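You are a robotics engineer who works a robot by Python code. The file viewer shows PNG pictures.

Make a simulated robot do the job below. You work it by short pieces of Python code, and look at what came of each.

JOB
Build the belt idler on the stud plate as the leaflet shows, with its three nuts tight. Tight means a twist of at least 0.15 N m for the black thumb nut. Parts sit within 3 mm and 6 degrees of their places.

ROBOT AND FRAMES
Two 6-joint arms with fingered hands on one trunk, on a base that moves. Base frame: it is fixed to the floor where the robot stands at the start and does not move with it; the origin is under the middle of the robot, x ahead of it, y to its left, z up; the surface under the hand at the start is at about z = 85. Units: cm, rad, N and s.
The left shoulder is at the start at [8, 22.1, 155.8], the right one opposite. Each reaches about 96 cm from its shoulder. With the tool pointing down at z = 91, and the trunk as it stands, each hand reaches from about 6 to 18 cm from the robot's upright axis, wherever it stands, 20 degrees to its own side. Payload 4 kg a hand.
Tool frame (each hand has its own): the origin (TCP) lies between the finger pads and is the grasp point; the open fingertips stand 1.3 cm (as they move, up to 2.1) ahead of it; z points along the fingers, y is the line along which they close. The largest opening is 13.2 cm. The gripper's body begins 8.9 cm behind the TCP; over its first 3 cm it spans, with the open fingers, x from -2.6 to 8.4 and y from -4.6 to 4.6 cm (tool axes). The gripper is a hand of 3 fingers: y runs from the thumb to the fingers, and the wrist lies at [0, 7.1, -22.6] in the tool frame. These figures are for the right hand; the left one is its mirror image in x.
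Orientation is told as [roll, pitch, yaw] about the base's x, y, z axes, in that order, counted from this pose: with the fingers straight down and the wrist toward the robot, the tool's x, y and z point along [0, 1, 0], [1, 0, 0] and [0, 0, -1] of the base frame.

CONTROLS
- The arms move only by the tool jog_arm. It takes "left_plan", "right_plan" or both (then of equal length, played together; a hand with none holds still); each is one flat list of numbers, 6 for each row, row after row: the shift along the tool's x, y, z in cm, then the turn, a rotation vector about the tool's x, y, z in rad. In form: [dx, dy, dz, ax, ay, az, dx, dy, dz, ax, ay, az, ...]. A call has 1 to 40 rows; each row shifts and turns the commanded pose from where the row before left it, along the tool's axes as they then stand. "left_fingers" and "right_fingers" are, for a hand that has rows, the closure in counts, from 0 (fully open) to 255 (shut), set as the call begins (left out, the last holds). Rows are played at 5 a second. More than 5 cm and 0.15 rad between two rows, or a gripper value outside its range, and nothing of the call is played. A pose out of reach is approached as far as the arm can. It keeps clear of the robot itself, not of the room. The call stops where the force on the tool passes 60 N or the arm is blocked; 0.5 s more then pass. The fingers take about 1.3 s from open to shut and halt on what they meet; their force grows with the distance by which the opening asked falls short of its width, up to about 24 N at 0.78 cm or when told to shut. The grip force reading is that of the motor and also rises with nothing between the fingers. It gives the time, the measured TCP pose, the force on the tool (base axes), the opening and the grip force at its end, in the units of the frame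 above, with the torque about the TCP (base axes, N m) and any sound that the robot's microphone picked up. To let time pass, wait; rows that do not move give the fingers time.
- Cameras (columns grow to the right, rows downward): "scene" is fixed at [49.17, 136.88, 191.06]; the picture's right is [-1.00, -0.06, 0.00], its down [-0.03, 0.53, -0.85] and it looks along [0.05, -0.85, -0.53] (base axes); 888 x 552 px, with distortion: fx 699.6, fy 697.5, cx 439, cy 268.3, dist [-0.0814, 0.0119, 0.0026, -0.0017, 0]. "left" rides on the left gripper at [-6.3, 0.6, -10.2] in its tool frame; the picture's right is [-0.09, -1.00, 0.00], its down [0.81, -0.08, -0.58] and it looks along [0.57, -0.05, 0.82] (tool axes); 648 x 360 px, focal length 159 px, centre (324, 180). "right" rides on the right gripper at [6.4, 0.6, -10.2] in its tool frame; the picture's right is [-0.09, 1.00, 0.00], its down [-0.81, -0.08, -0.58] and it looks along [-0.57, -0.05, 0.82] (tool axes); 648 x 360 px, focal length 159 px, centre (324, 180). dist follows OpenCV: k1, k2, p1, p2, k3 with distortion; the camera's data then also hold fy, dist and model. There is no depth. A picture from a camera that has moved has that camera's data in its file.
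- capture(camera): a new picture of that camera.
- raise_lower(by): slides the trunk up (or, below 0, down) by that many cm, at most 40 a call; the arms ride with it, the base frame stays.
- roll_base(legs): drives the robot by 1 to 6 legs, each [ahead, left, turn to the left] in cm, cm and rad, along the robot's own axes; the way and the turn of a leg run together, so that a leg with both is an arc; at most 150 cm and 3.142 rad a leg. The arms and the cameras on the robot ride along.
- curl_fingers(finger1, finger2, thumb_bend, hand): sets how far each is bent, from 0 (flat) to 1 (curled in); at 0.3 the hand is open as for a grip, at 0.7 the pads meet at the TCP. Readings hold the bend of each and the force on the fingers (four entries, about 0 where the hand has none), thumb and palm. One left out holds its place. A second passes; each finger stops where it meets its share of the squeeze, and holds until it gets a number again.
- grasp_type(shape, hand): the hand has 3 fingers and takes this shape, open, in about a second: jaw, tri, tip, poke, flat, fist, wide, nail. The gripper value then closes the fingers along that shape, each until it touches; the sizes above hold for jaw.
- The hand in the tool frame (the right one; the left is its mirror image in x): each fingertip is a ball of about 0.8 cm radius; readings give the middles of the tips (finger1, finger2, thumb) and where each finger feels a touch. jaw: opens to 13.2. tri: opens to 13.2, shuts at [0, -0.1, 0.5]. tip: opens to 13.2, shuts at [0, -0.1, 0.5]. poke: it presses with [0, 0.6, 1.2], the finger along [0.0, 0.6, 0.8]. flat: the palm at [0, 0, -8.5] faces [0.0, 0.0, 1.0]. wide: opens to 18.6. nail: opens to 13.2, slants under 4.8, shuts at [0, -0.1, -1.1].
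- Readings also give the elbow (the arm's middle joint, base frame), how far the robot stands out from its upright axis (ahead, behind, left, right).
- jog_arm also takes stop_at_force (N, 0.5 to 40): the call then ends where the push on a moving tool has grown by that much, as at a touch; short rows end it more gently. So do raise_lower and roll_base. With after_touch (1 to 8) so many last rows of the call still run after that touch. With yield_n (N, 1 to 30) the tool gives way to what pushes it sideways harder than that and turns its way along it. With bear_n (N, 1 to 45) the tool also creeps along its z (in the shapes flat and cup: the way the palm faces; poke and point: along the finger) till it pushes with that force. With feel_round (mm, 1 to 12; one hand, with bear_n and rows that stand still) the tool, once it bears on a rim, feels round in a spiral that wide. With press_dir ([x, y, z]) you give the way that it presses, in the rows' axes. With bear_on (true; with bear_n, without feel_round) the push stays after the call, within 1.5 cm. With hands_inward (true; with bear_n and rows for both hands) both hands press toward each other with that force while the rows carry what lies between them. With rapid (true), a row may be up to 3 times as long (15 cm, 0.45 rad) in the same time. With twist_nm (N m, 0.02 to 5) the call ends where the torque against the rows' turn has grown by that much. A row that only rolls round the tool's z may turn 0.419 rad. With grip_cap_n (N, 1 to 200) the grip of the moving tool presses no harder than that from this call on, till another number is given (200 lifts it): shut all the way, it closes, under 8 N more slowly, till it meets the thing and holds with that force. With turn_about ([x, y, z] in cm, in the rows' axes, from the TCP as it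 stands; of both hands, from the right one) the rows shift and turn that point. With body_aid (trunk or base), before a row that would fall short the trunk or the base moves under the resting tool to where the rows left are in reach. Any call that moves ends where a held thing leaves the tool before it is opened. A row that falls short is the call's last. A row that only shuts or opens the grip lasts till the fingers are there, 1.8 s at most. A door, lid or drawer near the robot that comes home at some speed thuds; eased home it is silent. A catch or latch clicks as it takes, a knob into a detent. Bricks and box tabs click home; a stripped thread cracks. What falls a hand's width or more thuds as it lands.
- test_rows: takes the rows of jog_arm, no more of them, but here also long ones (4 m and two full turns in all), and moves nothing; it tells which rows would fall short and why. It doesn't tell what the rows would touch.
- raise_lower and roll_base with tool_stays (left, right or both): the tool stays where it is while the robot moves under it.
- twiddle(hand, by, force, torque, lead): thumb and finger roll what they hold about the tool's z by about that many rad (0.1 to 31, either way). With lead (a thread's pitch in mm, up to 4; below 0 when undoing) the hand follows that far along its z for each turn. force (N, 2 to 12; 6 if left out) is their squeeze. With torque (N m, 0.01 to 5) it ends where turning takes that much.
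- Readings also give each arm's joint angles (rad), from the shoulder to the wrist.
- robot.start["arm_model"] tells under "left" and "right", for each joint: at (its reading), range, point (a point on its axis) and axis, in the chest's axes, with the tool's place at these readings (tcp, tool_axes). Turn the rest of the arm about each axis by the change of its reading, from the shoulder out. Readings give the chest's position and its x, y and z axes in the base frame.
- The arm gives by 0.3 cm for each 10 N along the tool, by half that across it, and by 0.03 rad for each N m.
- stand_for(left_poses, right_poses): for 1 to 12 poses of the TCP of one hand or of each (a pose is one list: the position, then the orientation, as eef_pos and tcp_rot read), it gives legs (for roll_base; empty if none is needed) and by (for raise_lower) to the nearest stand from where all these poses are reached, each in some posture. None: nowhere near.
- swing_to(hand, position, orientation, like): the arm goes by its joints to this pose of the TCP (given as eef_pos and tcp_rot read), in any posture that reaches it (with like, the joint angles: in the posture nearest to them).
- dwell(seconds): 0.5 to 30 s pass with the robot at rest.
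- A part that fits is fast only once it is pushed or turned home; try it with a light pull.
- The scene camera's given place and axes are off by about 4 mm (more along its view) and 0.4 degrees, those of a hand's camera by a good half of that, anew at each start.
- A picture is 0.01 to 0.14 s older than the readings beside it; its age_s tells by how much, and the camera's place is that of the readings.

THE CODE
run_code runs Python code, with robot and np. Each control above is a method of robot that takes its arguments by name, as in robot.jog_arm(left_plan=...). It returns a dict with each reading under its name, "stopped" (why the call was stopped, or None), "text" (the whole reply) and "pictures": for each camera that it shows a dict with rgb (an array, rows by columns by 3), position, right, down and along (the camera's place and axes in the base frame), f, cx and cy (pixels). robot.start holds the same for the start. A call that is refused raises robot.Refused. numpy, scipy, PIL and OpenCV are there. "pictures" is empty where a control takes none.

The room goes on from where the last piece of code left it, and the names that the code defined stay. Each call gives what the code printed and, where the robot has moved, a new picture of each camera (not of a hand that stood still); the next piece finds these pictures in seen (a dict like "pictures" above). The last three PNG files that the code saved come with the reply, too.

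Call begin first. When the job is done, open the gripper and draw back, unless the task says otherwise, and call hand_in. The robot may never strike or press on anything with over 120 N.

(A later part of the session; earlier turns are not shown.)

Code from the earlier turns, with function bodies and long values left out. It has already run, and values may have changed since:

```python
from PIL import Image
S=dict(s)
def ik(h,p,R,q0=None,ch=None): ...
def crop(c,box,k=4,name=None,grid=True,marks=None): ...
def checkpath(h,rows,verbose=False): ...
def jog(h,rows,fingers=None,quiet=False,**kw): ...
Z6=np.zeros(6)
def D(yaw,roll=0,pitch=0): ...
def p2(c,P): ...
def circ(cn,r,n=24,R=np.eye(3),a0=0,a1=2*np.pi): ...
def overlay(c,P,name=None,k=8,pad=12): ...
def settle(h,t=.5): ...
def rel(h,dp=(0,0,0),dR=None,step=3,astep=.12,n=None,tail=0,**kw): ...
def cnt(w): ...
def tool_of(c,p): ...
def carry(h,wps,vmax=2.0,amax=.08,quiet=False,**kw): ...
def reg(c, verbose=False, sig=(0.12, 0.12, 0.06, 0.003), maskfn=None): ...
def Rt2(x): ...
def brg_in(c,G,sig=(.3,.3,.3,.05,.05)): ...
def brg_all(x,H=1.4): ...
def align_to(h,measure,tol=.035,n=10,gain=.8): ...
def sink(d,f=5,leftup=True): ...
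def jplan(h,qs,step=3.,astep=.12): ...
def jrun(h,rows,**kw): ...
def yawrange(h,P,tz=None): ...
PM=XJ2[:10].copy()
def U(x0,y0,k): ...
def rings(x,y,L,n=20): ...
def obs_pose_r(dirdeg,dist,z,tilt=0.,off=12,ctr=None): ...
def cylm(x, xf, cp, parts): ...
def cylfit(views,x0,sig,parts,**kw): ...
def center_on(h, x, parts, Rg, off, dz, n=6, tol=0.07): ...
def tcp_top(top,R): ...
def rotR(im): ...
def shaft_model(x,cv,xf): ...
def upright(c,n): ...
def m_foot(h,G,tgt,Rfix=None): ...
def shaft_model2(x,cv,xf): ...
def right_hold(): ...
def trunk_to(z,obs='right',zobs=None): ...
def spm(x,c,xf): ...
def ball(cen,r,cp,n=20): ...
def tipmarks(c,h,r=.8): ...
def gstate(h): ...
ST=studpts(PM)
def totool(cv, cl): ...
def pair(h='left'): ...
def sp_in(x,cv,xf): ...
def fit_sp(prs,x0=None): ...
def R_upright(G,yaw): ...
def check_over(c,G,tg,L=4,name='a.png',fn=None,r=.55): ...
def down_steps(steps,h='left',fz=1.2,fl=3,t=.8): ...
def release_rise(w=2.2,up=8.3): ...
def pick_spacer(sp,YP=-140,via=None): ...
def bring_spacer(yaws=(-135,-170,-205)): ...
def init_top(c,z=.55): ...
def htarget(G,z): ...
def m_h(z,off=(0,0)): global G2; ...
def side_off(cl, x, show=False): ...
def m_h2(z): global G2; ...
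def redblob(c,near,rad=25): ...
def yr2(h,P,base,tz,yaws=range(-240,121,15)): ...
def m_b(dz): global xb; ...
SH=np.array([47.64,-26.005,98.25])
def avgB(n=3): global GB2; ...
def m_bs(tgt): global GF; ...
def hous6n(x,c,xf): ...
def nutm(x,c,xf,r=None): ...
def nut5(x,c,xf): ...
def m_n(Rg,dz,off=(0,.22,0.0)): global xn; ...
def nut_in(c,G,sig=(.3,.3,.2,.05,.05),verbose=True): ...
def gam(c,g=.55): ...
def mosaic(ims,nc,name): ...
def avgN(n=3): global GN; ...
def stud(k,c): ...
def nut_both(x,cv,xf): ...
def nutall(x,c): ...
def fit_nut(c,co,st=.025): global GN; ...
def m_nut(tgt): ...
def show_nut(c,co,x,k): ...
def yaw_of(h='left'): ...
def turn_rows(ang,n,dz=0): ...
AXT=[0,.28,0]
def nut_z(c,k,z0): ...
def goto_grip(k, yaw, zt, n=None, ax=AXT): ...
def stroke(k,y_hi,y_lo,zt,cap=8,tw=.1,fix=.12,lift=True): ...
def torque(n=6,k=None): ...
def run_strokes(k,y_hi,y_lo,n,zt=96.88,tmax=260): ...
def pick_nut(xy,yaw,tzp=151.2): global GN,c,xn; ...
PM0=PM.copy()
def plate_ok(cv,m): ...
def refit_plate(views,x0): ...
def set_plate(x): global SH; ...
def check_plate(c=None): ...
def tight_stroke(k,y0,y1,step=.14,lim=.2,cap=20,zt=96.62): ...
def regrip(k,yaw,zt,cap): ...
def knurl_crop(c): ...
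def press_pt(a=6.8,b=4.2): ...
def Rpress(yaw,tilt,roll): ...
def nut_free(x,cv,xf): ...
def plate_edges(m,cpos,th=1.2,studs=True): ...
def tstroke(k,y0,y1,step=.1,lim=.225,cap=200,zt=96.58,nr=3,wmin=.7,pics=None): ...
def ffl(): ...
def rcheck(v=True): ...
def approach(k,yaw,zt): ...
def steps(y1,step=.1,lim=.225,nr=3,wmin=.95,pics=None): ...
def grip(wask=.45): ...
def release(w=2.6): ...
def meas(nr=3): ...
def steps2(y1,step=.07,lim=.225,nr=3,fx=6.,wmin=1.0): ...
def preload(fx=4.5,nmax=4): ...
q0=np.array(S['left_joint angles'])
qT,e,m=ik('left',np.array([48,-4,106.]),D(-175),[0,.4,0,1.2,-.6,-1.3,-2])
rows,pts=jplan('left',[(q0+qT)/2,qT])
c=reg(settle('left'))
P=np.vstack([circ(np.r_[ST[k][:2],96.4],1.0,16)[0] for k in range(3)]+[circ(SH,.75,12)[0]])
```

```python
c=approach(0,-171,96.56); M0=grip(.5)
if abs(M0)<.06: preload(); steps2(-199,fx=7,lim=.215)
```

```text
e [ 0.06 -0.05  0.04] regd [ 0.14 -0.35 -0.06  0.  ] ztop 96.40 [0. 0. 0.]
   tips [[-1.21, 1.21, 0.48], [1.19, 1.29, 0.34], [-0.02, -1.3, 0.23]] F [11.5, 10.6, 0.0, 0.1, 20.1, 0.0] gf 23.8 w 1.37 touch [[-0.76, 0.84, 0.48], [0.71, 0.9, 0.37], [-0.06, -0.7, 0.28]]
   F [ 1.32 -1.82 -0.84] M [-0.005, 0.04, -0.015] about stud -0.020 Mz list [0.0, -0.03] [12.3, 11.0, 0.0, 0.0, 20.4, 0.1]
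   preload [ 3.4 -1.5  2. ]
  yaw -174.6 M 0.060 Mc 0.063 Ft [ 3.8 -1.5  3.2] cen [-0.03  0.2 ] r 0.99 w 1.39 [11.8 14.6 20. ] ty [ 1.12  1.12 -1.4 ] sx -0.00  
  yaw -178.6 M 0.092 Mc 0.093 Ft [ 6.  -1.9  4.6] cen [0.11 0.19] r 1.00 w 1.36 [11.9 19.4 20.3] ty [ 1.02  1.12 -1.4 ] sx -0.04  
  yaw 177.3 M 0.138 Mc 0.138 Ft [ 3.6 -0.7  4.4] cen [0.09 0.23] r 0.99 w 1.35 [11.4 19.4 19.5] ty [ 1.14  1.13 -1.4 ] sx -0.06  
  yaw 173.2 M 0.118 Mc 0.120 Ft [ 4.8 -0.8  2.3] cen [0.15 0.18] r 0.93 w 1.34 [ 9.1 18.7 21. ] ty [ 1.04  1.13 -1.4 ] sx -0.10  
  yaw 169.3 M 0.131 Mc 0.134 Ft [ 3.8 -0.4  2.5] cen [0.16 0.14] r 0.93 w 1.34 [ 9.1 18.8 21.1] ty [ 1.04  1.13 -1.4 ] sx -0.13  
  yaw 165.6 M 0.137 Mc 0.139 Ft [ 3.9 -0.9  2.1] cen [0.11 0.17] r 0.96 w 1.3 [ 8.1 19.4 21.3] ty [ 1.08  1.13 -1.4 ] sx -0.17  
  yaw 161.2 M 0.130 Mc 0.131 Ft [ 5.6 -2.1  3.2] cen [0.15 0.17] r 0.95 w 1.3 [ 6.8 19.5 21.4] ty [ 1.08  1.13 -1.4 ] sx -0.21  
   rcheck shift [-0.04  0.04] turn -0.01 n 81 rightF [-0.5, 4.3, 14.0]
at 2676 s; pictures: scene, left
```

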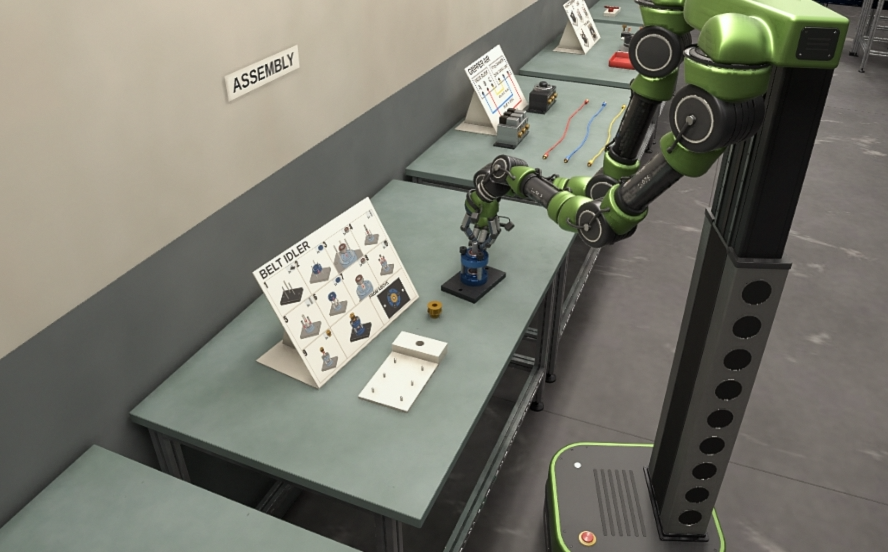

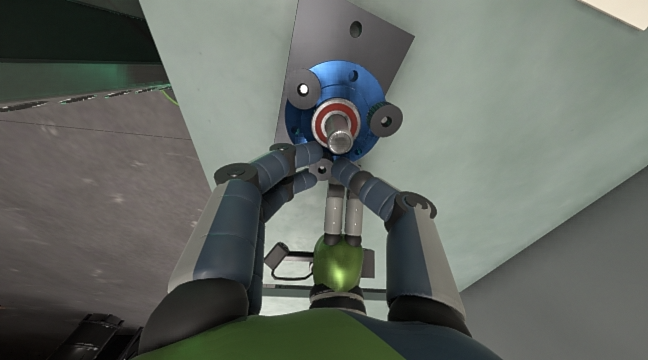

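```python
for it in range(2):
    release(); c=approach(0,-170,96.56); M0=grip(.5)
    if abs(M0)>.06: break
    preload(); b=steps2(-201,fx=7,lim=.215,nr=2)
    if b>.205: break
```

```text
release 2.56 [0.1 0.1 0.1] [-0.9, -0.7, -0.6] R [1.1, 3.2, 14.0] [[1.2, 0.83, 0.66], [-1.17, 0.9, 0.7], [-0.04, 0.35, 0.16]]
e [-0.01  0.04  0.01] regd [ 0.09 -0.06  0.01  0.  ] ztop 96.45 [0.  0.  0.1]
   tips [[-1.13, 1.32, 0.32], [1.15, 1.43, 0.49], [0.0, -1.11, 0.11]] F [9.8, 12.5, 0.0, 0.1, 21.8, 0.1] gf 23.9 w 1.4 touch [[-0.81, 0.97, 0.45], [0.85, 0.98, 0.45], [0.08, -0.61, 0.21]]
   F [1.92 1.27 0.13] M [0.015, 0.015, 0.005] about stud 0.007 Mz list [-0.01, 0.02] [9.8, 12.5, 0.0, 0.0, 21.9, 0.0]
   preload [ 3.6 -1.3 -0.2]
  yaw -173.6 M 0.086 Mc 0.084 Ft [ 3.7 -0.2 -0.1] cen [0.07 0.29] r 0.98 w 1.28 [10.1 15.  20.3] ty [ 1.15  1.33 -1.27] sx 0.00  
  yaw -177.5 M 0.109 Mc 0.110 Ft [ 6.4 -3.   0.4] cen [-0.03  0.25] r 0.99 w 1.27 [ 9.7 16.3 22.3] ty [ 1.15  1.17 -1.27] sx -0.04  
  yaw 178.5 M 0.109 Mc 0.104 Ft [ 6.6 -0.9  0.1] cen [-0.02  0.31] r 0.96 w 1.27 [10.4 16.2 19.3] ty [ 1.34  1.17 -1.27] sx -0.05  
  yaw 174.7 M 0.154 Mc 0.160 Ft [ 6.4 -4.  -0.1] cen [-0.13  0.24] r 0.96 w 1.3 [10.6 17.1 21.3] ty [ 1.34  1.11 -1.27] sx -0.05  
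  yaw 170.8 M 0.165 Mc 0.174 Ft [ 8.1 -4.2  0.2] cen [-0.12  0.19] r 0.97 w 1.23 [10.2 18.7 20.8] ty [ 1.34  1.11 -1.27] sx -0.06  
  yaw 167.0 M 0.154 Mc 0.153 Ft [ 8.6 -2.3  0. ] cen [-0.09  0.29] r 0.99 w 1.22 [10.6 19.8 19.9] ty [ 1.34  1.11 -1.27] sx -0.05  
  yaw 163.1 M 0.199 Mc 0.198 Ft [ 6.6 -1.9  0.3] cen [-0.15  0.3 ] r 0.95 w 1.25 [11.5 19.  19.7] ty [ 1.34  1.11 -1.27] sx -0.03  
  yaw 159.1 M 0.191 Mc 0.192 Ft [ 5.8 -0.3 -0. ] cen [-0.14  0.24] r 0.97 w 1.26 [12.9 20.3 19.6] ty [ 1.34  1.11 -1.27] sx -0.03  
   rcheck shift [-0.04  0.05] turn -0.01 n 78 rightF [1.3, 2.6, 13.9]
   release 2.6 [0. 0. 0.] [0.1, 0.5, -0.3] R [2.1, 2.3, 14.7] [[1.25, 0.75, 0.68], [-1.17, 0.8, 0.68], [0.02, 0.25, 0.09]]
e [ 0.03 -0.03 -0.02] regd [ 0.14 -0.13  0.08  0.  ] ztop 96.42 [0.1 0.1 0.1]
   tips [[-1.28, 1.3, 0.49], [1.23, 1.32, 0.44], [0.02, -1.26, 0.24]] F [7.0, 8.7, 0.0, 0.0, 14.0, 0.0] gf 17.4 w 1.31 touch [[-0.63, 0.99, 0.51], [0.8, 1.04, 0.44], [0.05, -0.67, 0.24]]
   F [ 0.58 -0.05 -0.18] M [0.005, 0.02, -0.015] about stud -0.015 Mz list [-0.01, -0.02] [6.9, 8.8, 0.1, 0.1, 14.0, 0.0]
   preload [3.2 1.1 0. ]
  yaw -173.8 M 0.019 Mc 0.015 Ft [4.6 0.5 0.1] cen [0.07 0.33] r 0.93 w 1.29 [ 9.1 17.  20.7] ty [ 1.13  1.32 -1.2 ] sx -0.00  
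  yaw -177.3 M 0.101 Mc 0.102 Ft [3.9 0.8 0.2] cen [0.14 0.24] r 0.98 w 1.29 [ 9.8 18.  20.9] ty [ 1.13  1.32 -1.2 ] sx -0.03  
  yaw 179.1 M 0.156 Mc 0.156 Ft [ 3.8  0.5 -0.1] cen [0.1  0.24] r 0.97 w 1.25 [ 8.5 19.  20.2] ty [ 1.13  1.33 -1.32] sx -0.07  
  yaw 175.2 M 0.170 Mc 0.168 Ft [4.4 0.1 0.3] cen [-0.01  0.28] r 0.98 w 1.25 [ 8.7 19.3 20.4] ty [ 1.16  1.33 -1.32] sx -0.12  
  yaw 171.1 M 0.187 Mc 0.181 Ft [ 5.3 -0.4  0.3] cen [0.02 0.35] r 0.97 w 1.29 [ 9.3 19.9 20.6] ty [ 1.16  1.16 -1.32] sx -0.15  
  yaw 167.4 M 0.156 Mc 0.155 Ft [8.1 1.2 0.2] cen [0.1  0.26] r 0.97 w 1.26 [10.4 20.5 18.4] ty [ 1.29  1.16 -1.32] sx -0.17  
  yaw 163.3 M 0.121 Mc 0.121 Ft [ 8. -1.  0.] cen [0.03 0.23] r 1.05 w 1.22 [11.3 19.  19.4] ty [ 1.29  1.14 -1.32] sx -0.16  
  yaw 159.8 M 0.169 Mc 0.167 Ft [ 8.8 -1.4  0.1] cen [-0.12  0.28] r 0.98 w 1.21 [11.6 20.4 19.2] ty [ 1.29  1.14 -1.32] sx -0.14  
   rcheck shift [-0.04  0.06] turn -0.07 n 81 rightF [0.9, 5.0, 13.6]
at 2742 s; pictures: scene
```

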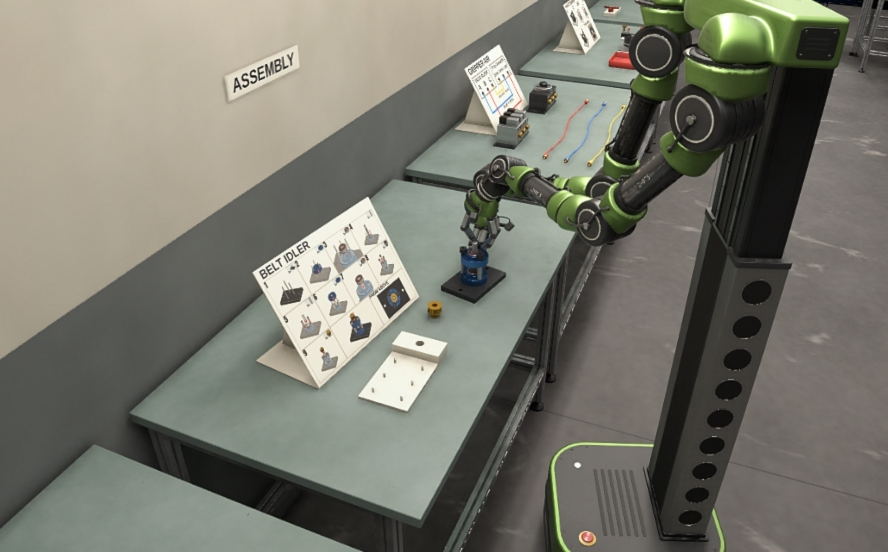

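```python
for it in range(3):
    release(); c=approach(0,-170-3*it,96.54); M0=grip(.47)
    if abs(M0)>.06: break
    preload(); b=steps2(-201,fx=7.5,lim=.212,nr=2)
    if b>.21:
        print(meas(5)[:3]); break
```

```text
release 2.46 [0. 0. 0.] [-0.1, 0.2, -0.2] R [2.0, 3.7, 14.1] [[1.09, 0.77, 0.71], [-1.18, 0.81, 0.7], [0.03, 0.31, 0.11]]
e [-0.01 -0.01  0.01] regd [ 0.22 -0.23  0.04  0.  ] ztop 96.43 [0.  0.  0.1]
   tips [[-1.17, 0.89, 0.44], [1.16, 1.04, 0.53], [0.01, -1.2, 0.36]] F [3.7, 3.3, 0.1, 0.0, 5.7, 0.0] gf 8.0 w 0.76 touch [[-0.8, 0.78, 0.68], [0.69, 0.91, 0.89], [0.05, -0.74, 0.3]]
   F [-0.05  0.76  0.06] M [0.0, 0.04, -0.005] about stud -0.003 Mz list [0.0, -0.01] [4.1, 3.2, 0.0, 0.0, 5.8, 0.0]
   preload [4.2 1.3 0.1]
  yaw -173.6 M 0.013 Mc 0.013 Ft [2.8 1.3 0.2] cen [0.09 0.28] r 0.95 w 0.56 [1.9 3.7 1.5] ty [ 0.88  1.04 -1.04] sx 0.00  
   rcheck shift [-0.04  0.04] turn -0.07 n 77 rightF [0.0, 2.8, 13.2]
   release 2.66 [0. 0. 0.] [-0.5, 0.5, 0.0] R [0.9, 3.7, 12.8] [[1.18, 0.81, 0.77], [-1.18, 0.83, 0.65], [-0.01, 0.22, 0.12]]
e [-0.04  0.02  0.01] regd [ 0.14 -0.13 -0.02  0.  ] ztop 96.44 [0. 0. 0.]
   tips [[-1.21, 1.42, 0.45], [1.12, 1.25, 0.47], [0.02, -1.2, 0.23]] F [8.3, 8.5, 0.1, 0.0, 14.4, 0.0] gf 16.7 w 1.21 touch [[-0.77, 1.12, 0.53], [0.76, 1.02, 0.45], [0.0, -0.54, 0.32]]
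   F [ 0.34 -0.52 -0.08] M [0.0, 0.025, 0.01] about stud 0.009 Mz list [-0.01, 0.03] [8.3, 8.6, 0.0, 0.0, 14.4, 0.1]
   preload [ 5.3  1.8 -0.1]
  yaw -176.5 M 0.067 Mc 0.061 Ft [3.5 1.8 0. ] cen [0.03 0.4 ] r 0.98 w 1.14 [11.7 17.3 18.4] ty [ 1.42  1.25 -1.18] sx 0.02  
  yaw 179.5 M 0.097 Mc 0.095 Ft [ 3.5  1.7 -0.1] cen [0.05 0.32] r 0.94 w 1.13 [ 9.6 18.2 19. ] ty [ 1.31  1.25 -1.18] sx -0.03  
  yaw 175.5 M 0.136 Mc 0.131 Ft [4.  0.5 0.3] cen [0.02 0.36] r 0.95 w 1.14 [ 8.9 19.4 20. ] ty [ 1.31  1.25 -1.18] sx -0.08  
  yaw 171.5 M 0.163 Mc 0.151 Ft [ 7.5  2.6 -0.1] cen [0.04 0.41] r 0.99 w 1.14 [ 9.7 21.5 18.6] ty [ 1.31  1.25 -1.18] sx -0.13  
  yaw 167.5 M 0.090 Mc 0.081 Ft [ 8.1 -0.   2.4] cen [-0.06  0.35] r 1.00 w 1.12 [ 9.5 18.3 16.9] ty [ 1.45  1.18 -1.18] sx -0.13  
  yaw 163.4 M 0.143 Mc 0.133 Ft [ 9.  -1.6  0.6] cen [-0.03  0.36] r 1.00 w 1.12 [ 9.6 17.4 18.3] ty [ 1.45  1.21 -1.18] sx -0.12  
  yaw 159.3 M 0.169 Mc 0.163 Ft [ 8.4 -2.2  0.9] cen [-0.1   0.35] r 0.97 w 1.12 [10.4 18.2 19. ] ty [ 1.45  1.15 -1.18] sx -0.10  
   rcheck shift [-0.04  0.05] turn -0.08 n 78 rightF [1.0, 3.7, 14.2]
   release 2.5 [0. 0. 0.] [-0.6, -0.4, -0.7] R [1.1, 3.1, 13.8] [[1.2, 0.87, 0.71], [-1.27, 0.73, 0.71], [-0.05, 0.4, 0.01]]
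e [-0.07 -0.02  0.03] regd [ 0.2  -0.02  0.02  0.  ] ztop 96.44 [0. 0. 0.]
   tips [[-1.24, 1.33, 0.53], [1.21, 1.34, 0.46], [0.05, -1.32, 0.26]] F [7.9, 7.9, 0.0, 0.1, 14.5, 0.1] gf 16.5 w 1.33 touch [[-0.67, 1.02, 0.49], [0.78, 0.97, 0.47], [-0.02, -0.68, 0.32]]
   F [0.82 1.86 0.19] M [0.0, 0.0, 0.03] about stud 0.034 Mz list [0.03, 0.03] [12.3, 11.8, 0.0, 0.1, 20.8, 0.1]
   preload [ 1.6 -1.7  0.2]
  yaw -180.0 M 0.053 Mc 0.048 Ft [ 3.1 -2.3  0.2] cen [0.14 0.3 ] r 0.96 w 1.24 [10.  14.9 22. ] ty [ 1.11  1.29 -1.34] sx -0.01  
  yaw 175.9 M 0.157 Mc 0.154 Ft [ 3.3 -2.8  0.2] cen [0.1  0.25] r 0.88 w 1.24 [ 9.8 16.4 22.5] ty [ 1.11  1.29 -1.34] sx -0.07  
  yaw 171.9 M 0.170 Mc 0.169 Ft [ 6.3 -3.1 -0. ] cen [0.02 0.25] r 0.99 w 1.24 [ 8.8 18.6 23.1] ty [ 1.11  1.29 -1.34] sx -0.12  
  yaw 168.0 M 0.201 Mc 0.200 Ft [ 3.7 -2.5  0. ] cen [0.08 0.22] r 0.98 w 1.24 [ 9.7 18.2 23.2] ty [ 1.11  1.29 -1.34] sx -0.14  
  yaw 163.9 M 0.200 Mc 0.194 Ft [ 6.2 -2.2  0. ] cen [0.11 0.3 ] r 0.93 w 1.25 [ 8.8 20.5 23.4] ty [ 1.11  1.29 -1.34] sx -0.19  
  yaw 159.7 M 0.206 Mc 0.203 Ft [ 5.7 -2.9  0.2] cen [0.19 0.21] r 0.98 w 1.25 [ 9.5 20.6 24. ] ty [ 1.11  1.29 -1.34] sx -0.20  
   rcheck shift [-0.04  0.05] turn -0.06 n 77 rightF [0.7, 3.6, 13.2]
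at 2815 s; pictures: scene
```

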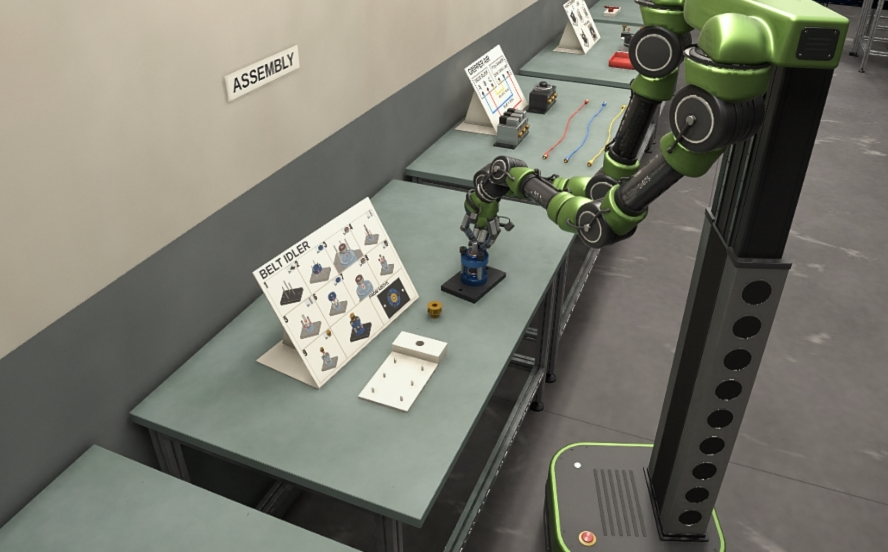

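```python
print(meas(6)[:3])
release()
goto_grip(0,yaw_of(),100.5,n=4)
goto_grip(2,-164,100.5,n=6); goto_grip(2,-164,98,n=3)
c=approach(2,-164,96.56); M0=grip(.5)
if abs(M0)<.06: preload(); b=steps2(-192,fx=7,lim=.205,nr=2)
```

```text
(np.float64(0.21279590121306016), np.float64(0.20913389877978902), array([ 5.67, -2.96,  0.17]))
   release 2.53 [0.  0.1 0. ] [-0.3, 0.6, 0.0] R [1.0, 2.6, 12.4] [[1.17, 0.82, 0.69], [-1.21, 0.81, 0.65], [-0.05, 0.4, 0.01]]
e [-0.04 -0.04 -0.05] regd [-0.04 -0.05  0.1   0.  ] ztop 96.35 [0.1 0.1 0. ]
   tips [[-1.21, 1.2, 0.44], [1.17, 1.27, 0.46], [0.0, -1.3, 0.3]] F [9.2, 10.0, 0.0, 0.0, 19.9, 0.0] gf 21.2 w 1.19 touch [[-0.75, 0.82, 0.41], [0.85, 0.89, 0.52], [0.01, -0.67, 0.32]]
   F [ 2.29  1.5  -0.05] M [-0.015, 0.02, -0.005] about stud -0.004 Mz list [-0.01, 0.0] [9.2, 10.0, 0.0, 0.0, 19.8, 0.1]
   preload [ 4.1 -4.1 -0. ]
  yaw -167.4 M 0.054 Mc 0.055 Ft [ 4.4 -4.   0.1] cen [-0.02  0.24] r 1.01 w 1.21 [ 8.2 12.1 20.4] ty [ 1.18  1.19 -1.39] sx 0.01  
  yaw -171.4 M 0.078 Mc 0.085 Ft [ 4.2 -6.1  0.1] cen [-0.04  0.17] r 0.96 w 1.16 [ 7.4 13.2 21.3] ty [ 1.18  1.15 -1.39] sx -0.03  
  yaw -175.7 M 0.094 Mc 0.096 Ft [ 4.2 -4.2  0.1] cen [0.03 0.19] r 0.98 w 1.11 [ 7.2 13.4 18.1] ty [ 1.16  1.15 -1.36] sx -0.06  
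  yaw -179.7 M 0.129 Mc 0.135 Ft [ 6.3 -4.1  0.1] cen [0.04 0.13] r 0.94 w 1.11 [ 7.4 16.4 18.1] ty [ 1.16  1.15 -1.36] sx -0.10  
  yaw 176.4 M 0.189 Mc 0.193 Ft [ 6.6 -5.1 -0.2] cen [-0.01  0.2 ] r 0.98 w 1.14 [ 7.9 18.  19.1] ty [ 1.27  1.07 -1.36] sx -0.11  
  yaw 172.3 M 0.208 Mc 0.216 Ft [ 7.  -3.9  0. ] cen [-0.05  0.16] r 0.98 w 1.14 [ 9.3 20.3 18.7] ty [ 1.27  1.07 -1.36] sx -0.11  
   rcheck shift [-0.04  0.05] turn -0.07 n 78 rightF [0.5, 5.2, 14.5]
at 2847 s; pictures: scene, left
```

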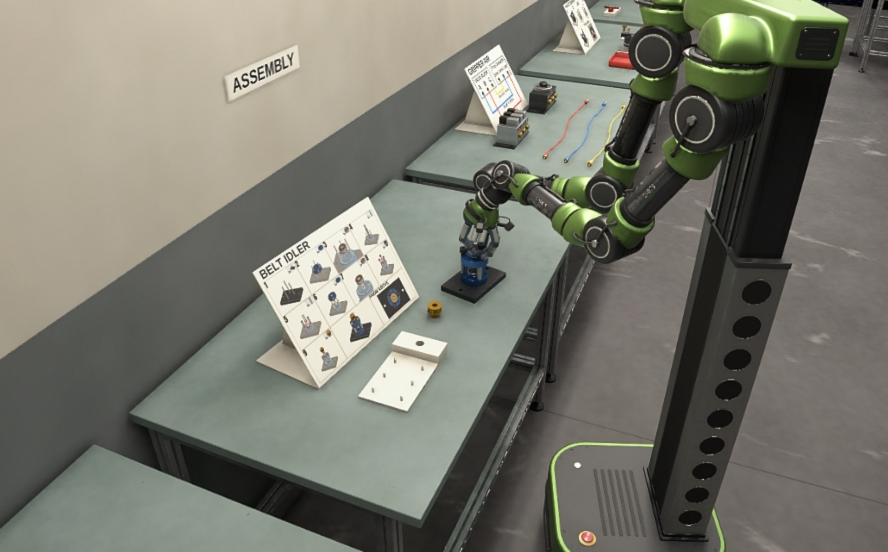

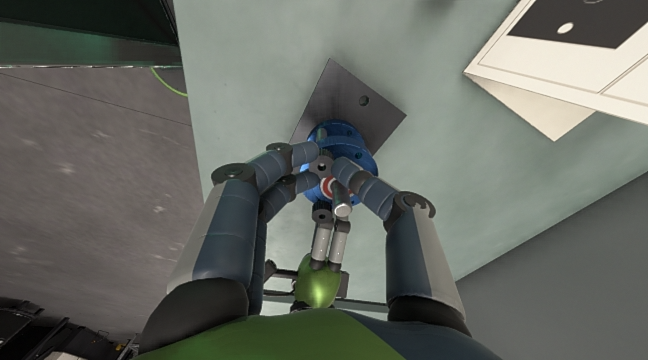

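```python
print(meas(4)[:3])
release()
goto_grip(2,yaw_of(),101,n=4)
carry('left',[([49,-16,104],D(-180))],vmax=3)
carry('left',[([56,-10,97],D(-180))],vmax=2.5)
cP3=settle('left')
carry('left',[([48,-4,106],D(-175))],vmax=3)
q0=np.array(S['left_joint angles'])
qT,e,m=ik('left',np.array([48,-4,106.]),D(85),[0,.4,0,1.2,.6,-1.3,2]); print(qT,e,m)
rows,pts=jplan('left',[(q0+qT)/2,qT]); P=np.array([p for p,R in pts]); print(len(rows),P.min(0),P.max(0),checkpath('left',rows))
Image.fromarray(cP3['rgb']).save('b.png')
uv=p2(cP3,np.array([[58,-6,86.5]]))[0]; crop(cP3,(uv[0]-50,uv[1]-50,uv[0]+50,uv[1]+50),9,'a.png')
```

```text
(np.float64(0.1957340863841288), np.float64(0.20258457184020146), array([ 6.79, -3.83, -0.18]))
   release 2.65 [0.1 0.1 0. ] [0.2, 0.5, 0.5] R [0.7, 3.0, 13.7] [[1.17, 0.82, 0.69], [-1.21, 0.81, 0.65], [-0.05, 0.31, 0.12]]
left t 2855.0 pos [ 49.   -15.85 104.23] rot [0.002, 0.001, 3.14] F [0.4, 0.9, 0.2] M [0.02, 0.01, -0.01] w 2.66 gf 0.0 stop None
left t 2857.1 pos [ 55.76 -10.05  96.97] rot [0.002, 0.001, 3.138] F [0.1, 0.2, -0.9] M [0.01, -0.02, 0.01] w 2.66 gf 0.1 stop None
left t 2859.7 pos [ 48.18  -4.1  106.  ] rot [-0.002, 0.0, -3.05] F [-0.3, -0.5, 0.0] M [0.01, -0.02, 0.0] w 2.66 gf 0.1 stop None
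[-0.43  0.25  0.    1.79  0.66 -1.73  2.13] 4.0832526283505377e-14 0.2772459476023259
42 [ 48.07 -15.26 105.72] [ 59.51  -3.93 112.51] (np.float64(0.0), np.float64(0.28), array([-0.43,  0.26,  0.  ,  1.78,  0.66, -1.72,  2.12]))
at 2860 s; pictures: scene, left, b.png, a.png
```

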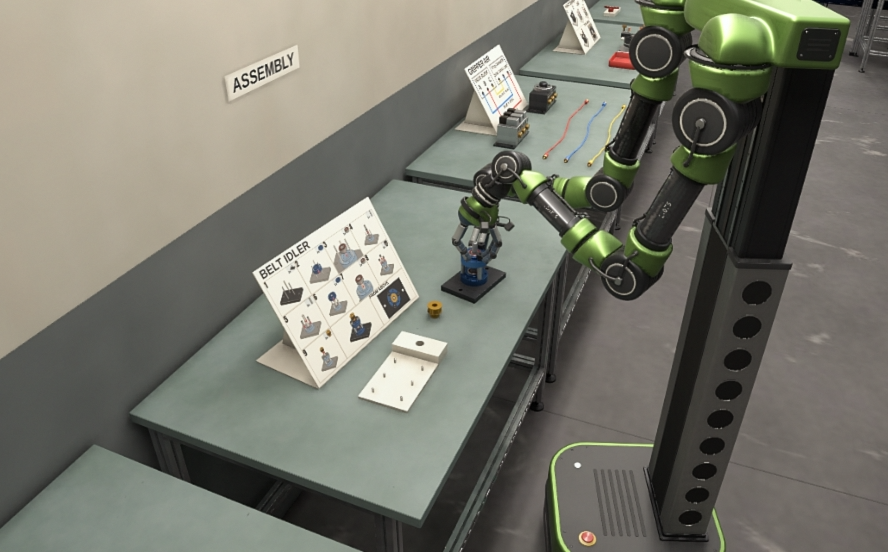

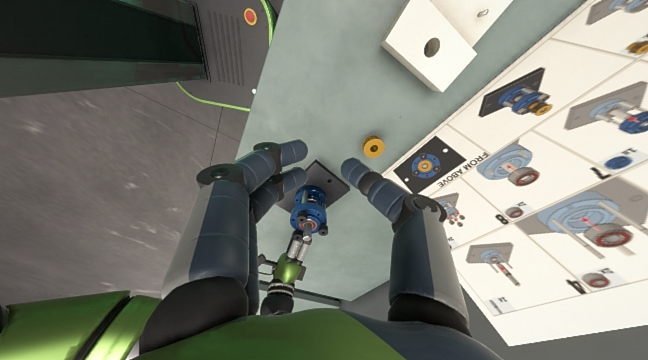

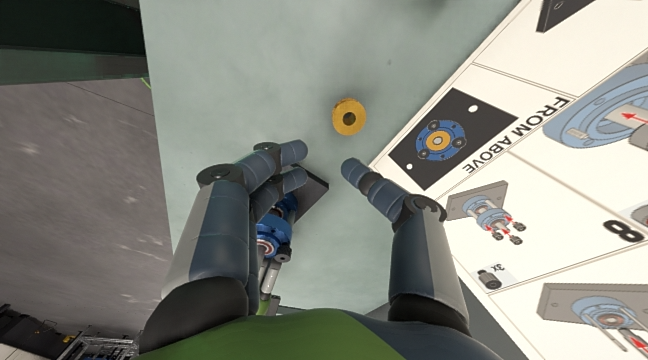

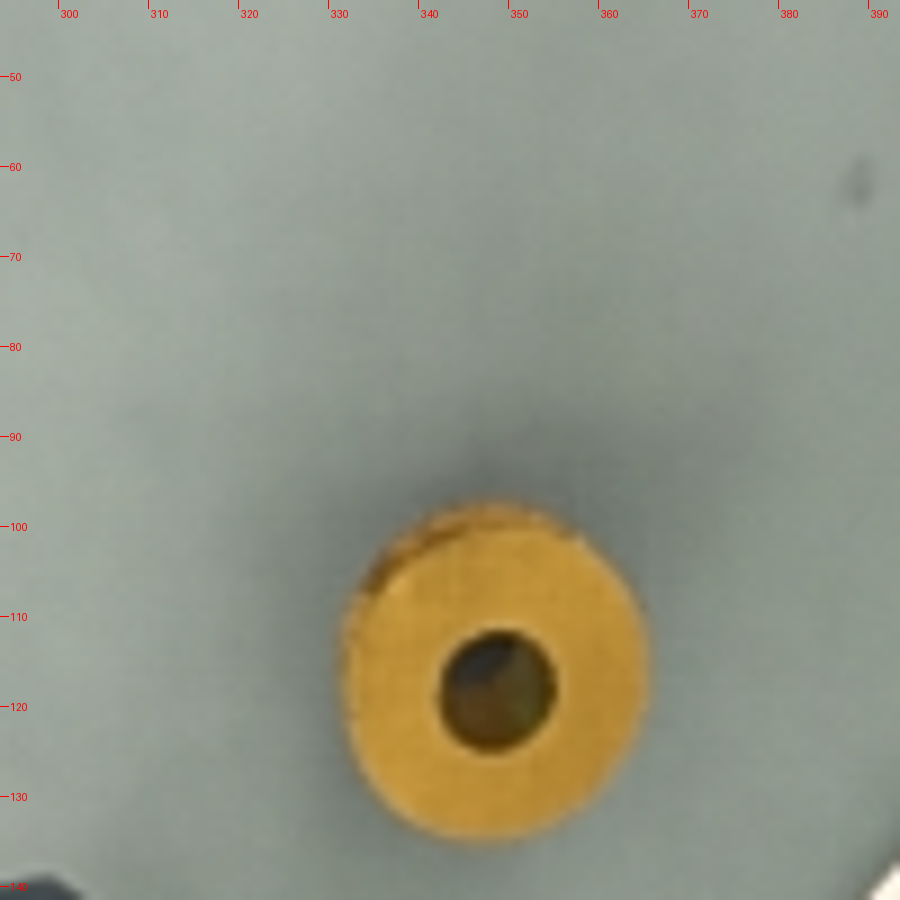

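```python
jrun('left',rows); print(S['left_joint angles'])
carry('left',[(np.r_[ST[1][:2],103],D(80))],vmax=3)
goto_grip(1,79,100.5,n=3); goto_grip(1,79,98,n=3)
c=approach(1,79,96.58); M0=grip(.5)
if abs(M0)<.06: preload(); b=steps2(52,fx=7,lim=.2,nr=2)
```

```text
left t 2868.3 pos [ 50.97  -4.   105.83] rot [-0.158, -0.061, 1.336] F [0.0, 0.5, 1.6] M [-0.02, 0.02, -0.01] w 2.66 gf 0.0 stop None
left t 2869.3 pos [ 48.57  -3.9  105.99] rot [0.003, -0.004, 1.489] F [0.6, 1.0, 0.0] M [-0.02, -0.01, -0.02] w 2.66 gf 0.0 stop None
[-0.435, 0.255, 0.0, 1.796, 0.656, -1.731, 2.14]
left t 2871.8 pos [ 51.4  -24.07 103.  ] rot [0.001, -0.004, 1.392] F [-0.3, 0.2, -0.6] M [0.01, -0.02, -0.01] w 2.66 gf 0.1 stop None
e [-0.02 -0.03 -0.03] regd [ 0.04 -0.07 -0.07  0.  ] ztop 96.44 [0.  0.1 0. ]
   tips [[-1.21, 0.69, 0.39], [1.17, 1.4, 0.51], [-0.01, -1.07, 0.26]] F [10.2, 9.9, 0.0, 0.1, 15.2, 0.0] gf 17.2 w 1.03 touch [[-0.79, 0.52, 1.17], [0.9, 1.12, 0.48], [0.11, -0.64, 0.15]]
   F [ 5.96 -3.12  0.24] M [0.03, -0.08, 0.01] about stud 0.025 Mz list [0.01, 0.01] [9.8, 9.4, 0.0, 0.0, 13.6, 0.0]
   preload [-4.1 -1.7 -0.5]
  yaw 75.4 M 0.087 Mc 0.088 Ft [-1.2 -0.7 -3.6] cen [0.26 0.44] r 0.96 w 1.01 [ 5.7 11.8 13.4] ty [ 0.82  1.4  -0.98] sx -0.06  
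   rcheck shift [-0.01  0.1 ] turn -0.05 n 74 rightF [0.7, 2.5, 12.2]
at 2887 s; pictures: scene, left
```

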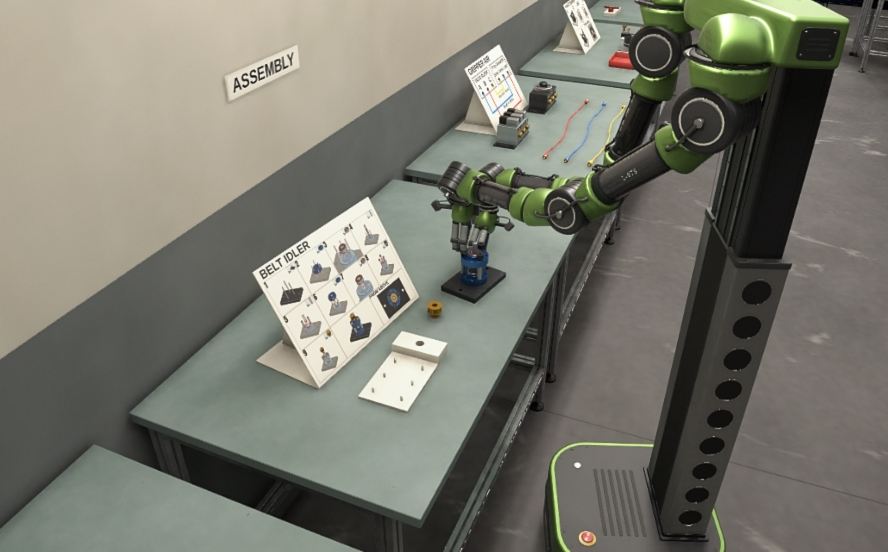

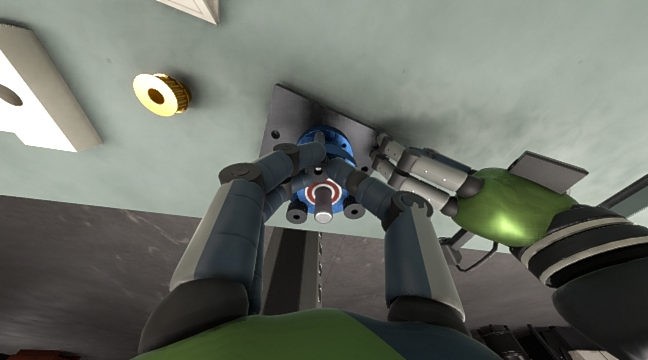

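```python
r=jog('left',[Z6]*3,fingers=cnt(1.5),quiet=True); gstate('left'); print(S['left_wrist_force'])
if ffl().max()<20:
    release(); rcheck()
    c=approach(1,78,96.6); M0=grip(.5)
    tp=np.array(S['left_fingertips'])
    if abs(M0)<.06 and tp[:2,1].min()>1.05: preload(); b=steps2(52,fx=7,lim=.2,nr=2)
```

```text
tips [[-1.23, 1.4, 0.41], [1.17, 1.59, 0.51], [-0.08, -1.4, 0.33]] F [0.1, 0.3, 0.0, 0.0, 0.0, 0.0] gf 0.0 w 1.67 touch [[-0.69, 0.61, 1.22], [0.9, 1.15, 0.62], [0.15, -0.52, 0.17]]
[0.1, 0.5, 0.6]
   release 2.58 [0.  0.1 0.1] [-1.0, -0.6, -0.8] R [1.6, 2.7, 12.6] [[1.18, 0.96, 0.7], [-1.22, 0.84, 0.65], [0.06, 0.34, 0.12]]
   rcheck shift [-0.02  0.1 ] turn -0.05 n 74 rightF [2.5, 3.8, 12.5]
e [0.01 0.05 0.02] regd [ 0.01 -0.12  0.05 -0.  ] ztop 96.43 [0.  0.1 0. ]
   tips [[-1.2, 1.4, 0.49], [1.21, 1.22, 0.5], [0.04, -1.19, 0.27]] F [11.0, 9.7, 0.0, 0.0, 17.7, 0.1] gf 20.7 w 1.19 touch [[-0.79, 1.11, 0.48], [0.7, 0.97, 0.56], [0.07, -0.62, 0.3]]
   F [ 0.34 -1.31 -0.4 ] M [0.04, 0.01, 0.015] about stud 0.016 Mz list [0.02, 0.01] [10.3, 10.1, 0.0, 0.0, 18.2, 0.1]
   preload [ 2.9 -2.6  2.1]
  yaw 74.1 M 0.090 Mc 0.093 Ft [ 3.8 -3.2  2.4] cen [-0.12  0.29] r 1.00 w 1.17 [ 8.4 14.  18.7] ty [ 1.4   1.22 -1.19] sx -0.00  
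  yaw 69.7 M 0.112 Mc 0.110 Ft [ 3.3 -2.4  1.8] cen [0.04 0.27] r 1.00 w 1.06 [ 7.8 14.8 18.9] ty [ 1.25  1.28 -1.26] sx -0.05  
  yaw 65.1 M 0.083 Mc 0.082 Ft [ 2.9 -2.5  0.7] cen [-0.    0.28] r 1.02 w 1.13 [ 8.1 13.7 17.8] ty [ 1.25  1.2  -1.26] sx -0.09  
  yaw 60.9 M 0.079 Mc 0.077 Ft [ 4.5 -3.1  0.9] cen [0.   0.28] r 0.99 w 1.13 [ 8.3 13.5 17.1] ty [ 1.25  1.14 -1.26] sx -0.15  
  yaw 56.8 M 0.074 Mc 0.074 Ft [ 6.5 -1.5  0.9] cen [-0.08  0.27] r 1.03 w 1.12 [ 8.8 13.3 16.1] ty [ 1.51  1.14 -1.26] sx -0.18  
  yaw 52.4 M 0.131 Mc 0.133 Ft [ 7.7 -2.8  0.4] cen [-0.15  0.28] r 1.06 w 1.12 [ 8.8 14.2 17.1] ty [ 1.51  1.09 -1.26] sx -0.19  
   rcheck shift [-0.03  0.08] turn -0.09 n 76 rightF [1.5, 2.8, 12.4]
at 2913 s; pictures: scene, left
```

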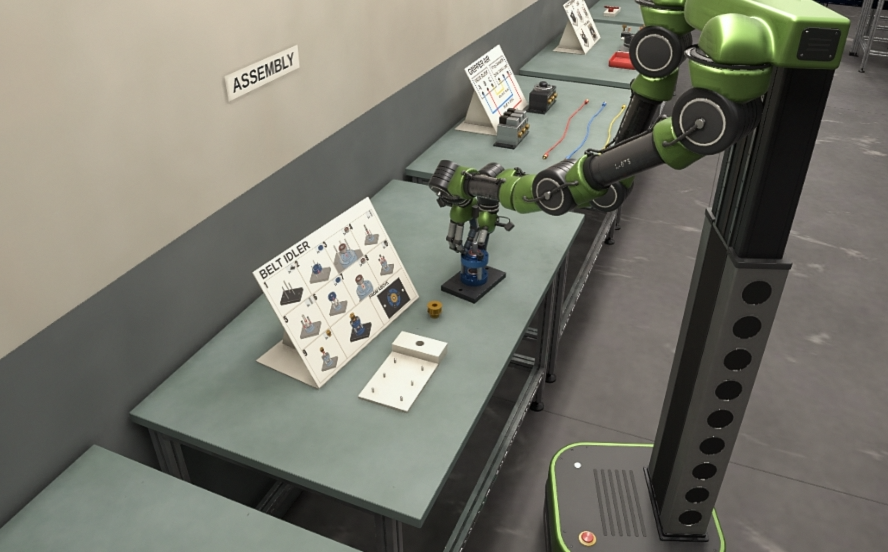

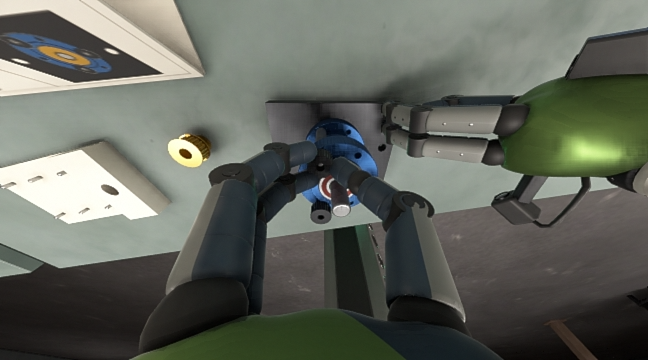

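```python
for y0,y1 in ((68,46),(83,60),(74,48)):
    release(); c=approach(1,y0,96.56); M0=grip(.42)
    tp=np.array(S['left_fingertips'])
    if abs(M0)<.06 and tp[:2,1].min()>1.05:
        preload(); b=steps2(y1,fx=7,lim=.2,nr=2)
        if b>.19: print(meas(4)[:3]); break
```

```text
release 2.66 [0. 0. 0.] [-0.5, 0.8, 0.3] R [0.1, 0.2, 10.7] [[1.17, 1.1, 0.81], [-1.14, 1.02, 0.88], [0.01, 0.28, -0.04]]
e [-0.    0.02 -0.01] regd [ 0.05 -0.23 -0.   -0.  ] ztop 96.36 [0. 0. 0.]
   tips [[-1.26, 1.3, 0.46], [1.23, 1.22, 0.49], [-0.02, -1.23, 0.27]] F [11.1, 12.3, 0.0, 0.0, 20.9, 0.1] gf 24.3 w 1.23 touch [[-0.78, 0.8, 0.5], [0.75, 0.92, 0.51], [0.06, -0.63, 0.23]]
   F [ 1.48 -0.82  0.15] M [0.015, -0.01, 0.035] about stud 0.039 Mz list [0.0, 0.07] [11.3, 12.3, 0.0, 0.0, 20.9, 0.0]
   preload [ 1.  -2.1  2.5]
  yaw 64.5 M 0.084 Mc 0.082 Ft [ 2.4 -2.8  2.2] cen [-0.02  0.34] r 0.99 w 1.27 [11.1 14.2 22.7] ty [ 1.25  1.22 -1.26] sx 0.00  
  yaw 60.9 M 0.074 Mc 0.073 Ft [ 4.2 -3.5  1.4] cen [0.05 0.24] r 0.94 w 1.28 [11.1 14.9 23.1] ty [ 1.25  1.19 -1.26] sx -0.06  
  yaw 57.2 M 0.103 Mc 0.098 Ft [ 6.9 -2.5  0.4] cen [0.   0.31] r 1.00 w 1.28 [11.  16.5 21.8] ty [ 1.25  1.19 -1.26] sx -0.09  
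  yaw 53.3 M 0.137 Mc 0.136 Ft [ 7.5 -2.1  0.1] cen [-0.02  0.26] r 1.04 w 1.28 [11.3 19.  21.4] ty [ 1.25  1.21 -1.26] sx -0.09  
  yaw 49.8 M 0.140 Mc 0.137 Ft [ 8.1 -1.4 -0.3] cen [-0.08  0.3 ] r 1.03 w 1.25 [11.6 20.6 21. ] ty [ 1.25  1.08 -1.26] sx -0.09  
  yaw 46.3 M 0.200 Mc 0.198 Ft [ 8.3 -1.9  0.3] cen [-0.04  0.28] r 1.03 w 1.24 [12.5 22.6 21.6] ty [ 1.25  1.08 -1.26] sx -0.07  
   rcheck shift [0.06 0.08] turn -0.69 n 80 rightF [2.1, 1.8, 12.1]
(np.float64(0.19550580919241803), np.float64(0.19201889211433776), array([ 7.96, -1.85,  0.1 ]))
at 2943 s; pictures: scene, left
```

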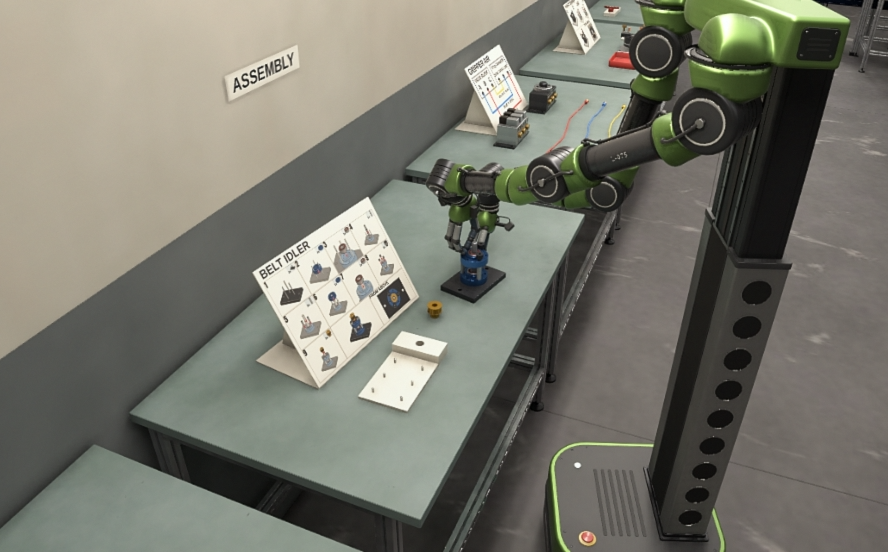

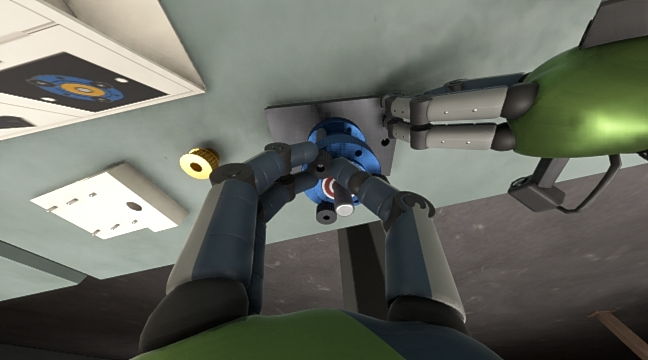

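```python
release()
goto_grip(1,yaw_of(),101,n=4)
rel('right',[0,0,1.5],step=.4,tail=1)
rel('right',[0,-4,4],step=1.5,tail=1)
carry('left',[([50,-19,103],D(80))],vmax=2)
ca=settle('left'); xa=refit_plate([ca],PM[:4])
carry('left',[([48,-16,100],D(110))],vmax=2)
cb=settle('left'); xb=refit_plate([cb],PM[:4])
print(xa,xb,PM0[:4])
```

```text
release 2.6 [0.  0.1 0. ] [1.4, -1.0, 3.9] R [-0.4, -0.8, 9.6] [[1.17, 1.12, 0.7], [-1.18, 1.09, 0.79], [-0.03, 0.26, 0.01]]
right t 2950.7 pos [ 48.   -32.26  88.45] rot [0.001, -0.704, 1.219] F [-0.2, -1.7, -0.8] M [-0.02, 0.0, 0.0] w 0.0 gf 12.8 stop None
right t 2952.4 pos [ 48.21 -36.28  92.43] rot [0.003, -0.704, 1.219] F [0.5, -0.4, -0.9] M [0.0, -0.01, 0.03] w 0.0 gf 24.5 stop None
left t 2955.8 pos [ 49.95 -18.99 102.71] rot [-0.001, -0.001, 1.391] F [-0.1, 0.4, 1.0] M [0.01, 0.0, -0.03] w 2.61 gf 0.2 stop None
fit [48.634, -24.01, 86.541, -2.156] 
 sd [0.009, 0.009, 0.017, 0.002] n 78 / 79 cost 17.5
left t 2960.1 pos [ 48.27 -15.99 100.05] rot [-0.001, 0.005, 1.925] F [-0.2, -0.4, 0.2] M [-0.04, -0.01, -0.02] w 2.61 gf 0.0 stop None
fit [48.832, -23.812, 86.549, -2.146] 
 sd [0.01, 0.01, 0.019, 0.002] n 65 / 69 cost 20.9
[ 48.63 -24.01  86.54  -2.16] [ 48.83 -23.81  86.55  -2.15] [ 47.6  -26.05  86.54  -2.06]
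at 2961 s; pictures: scene, right, left
```

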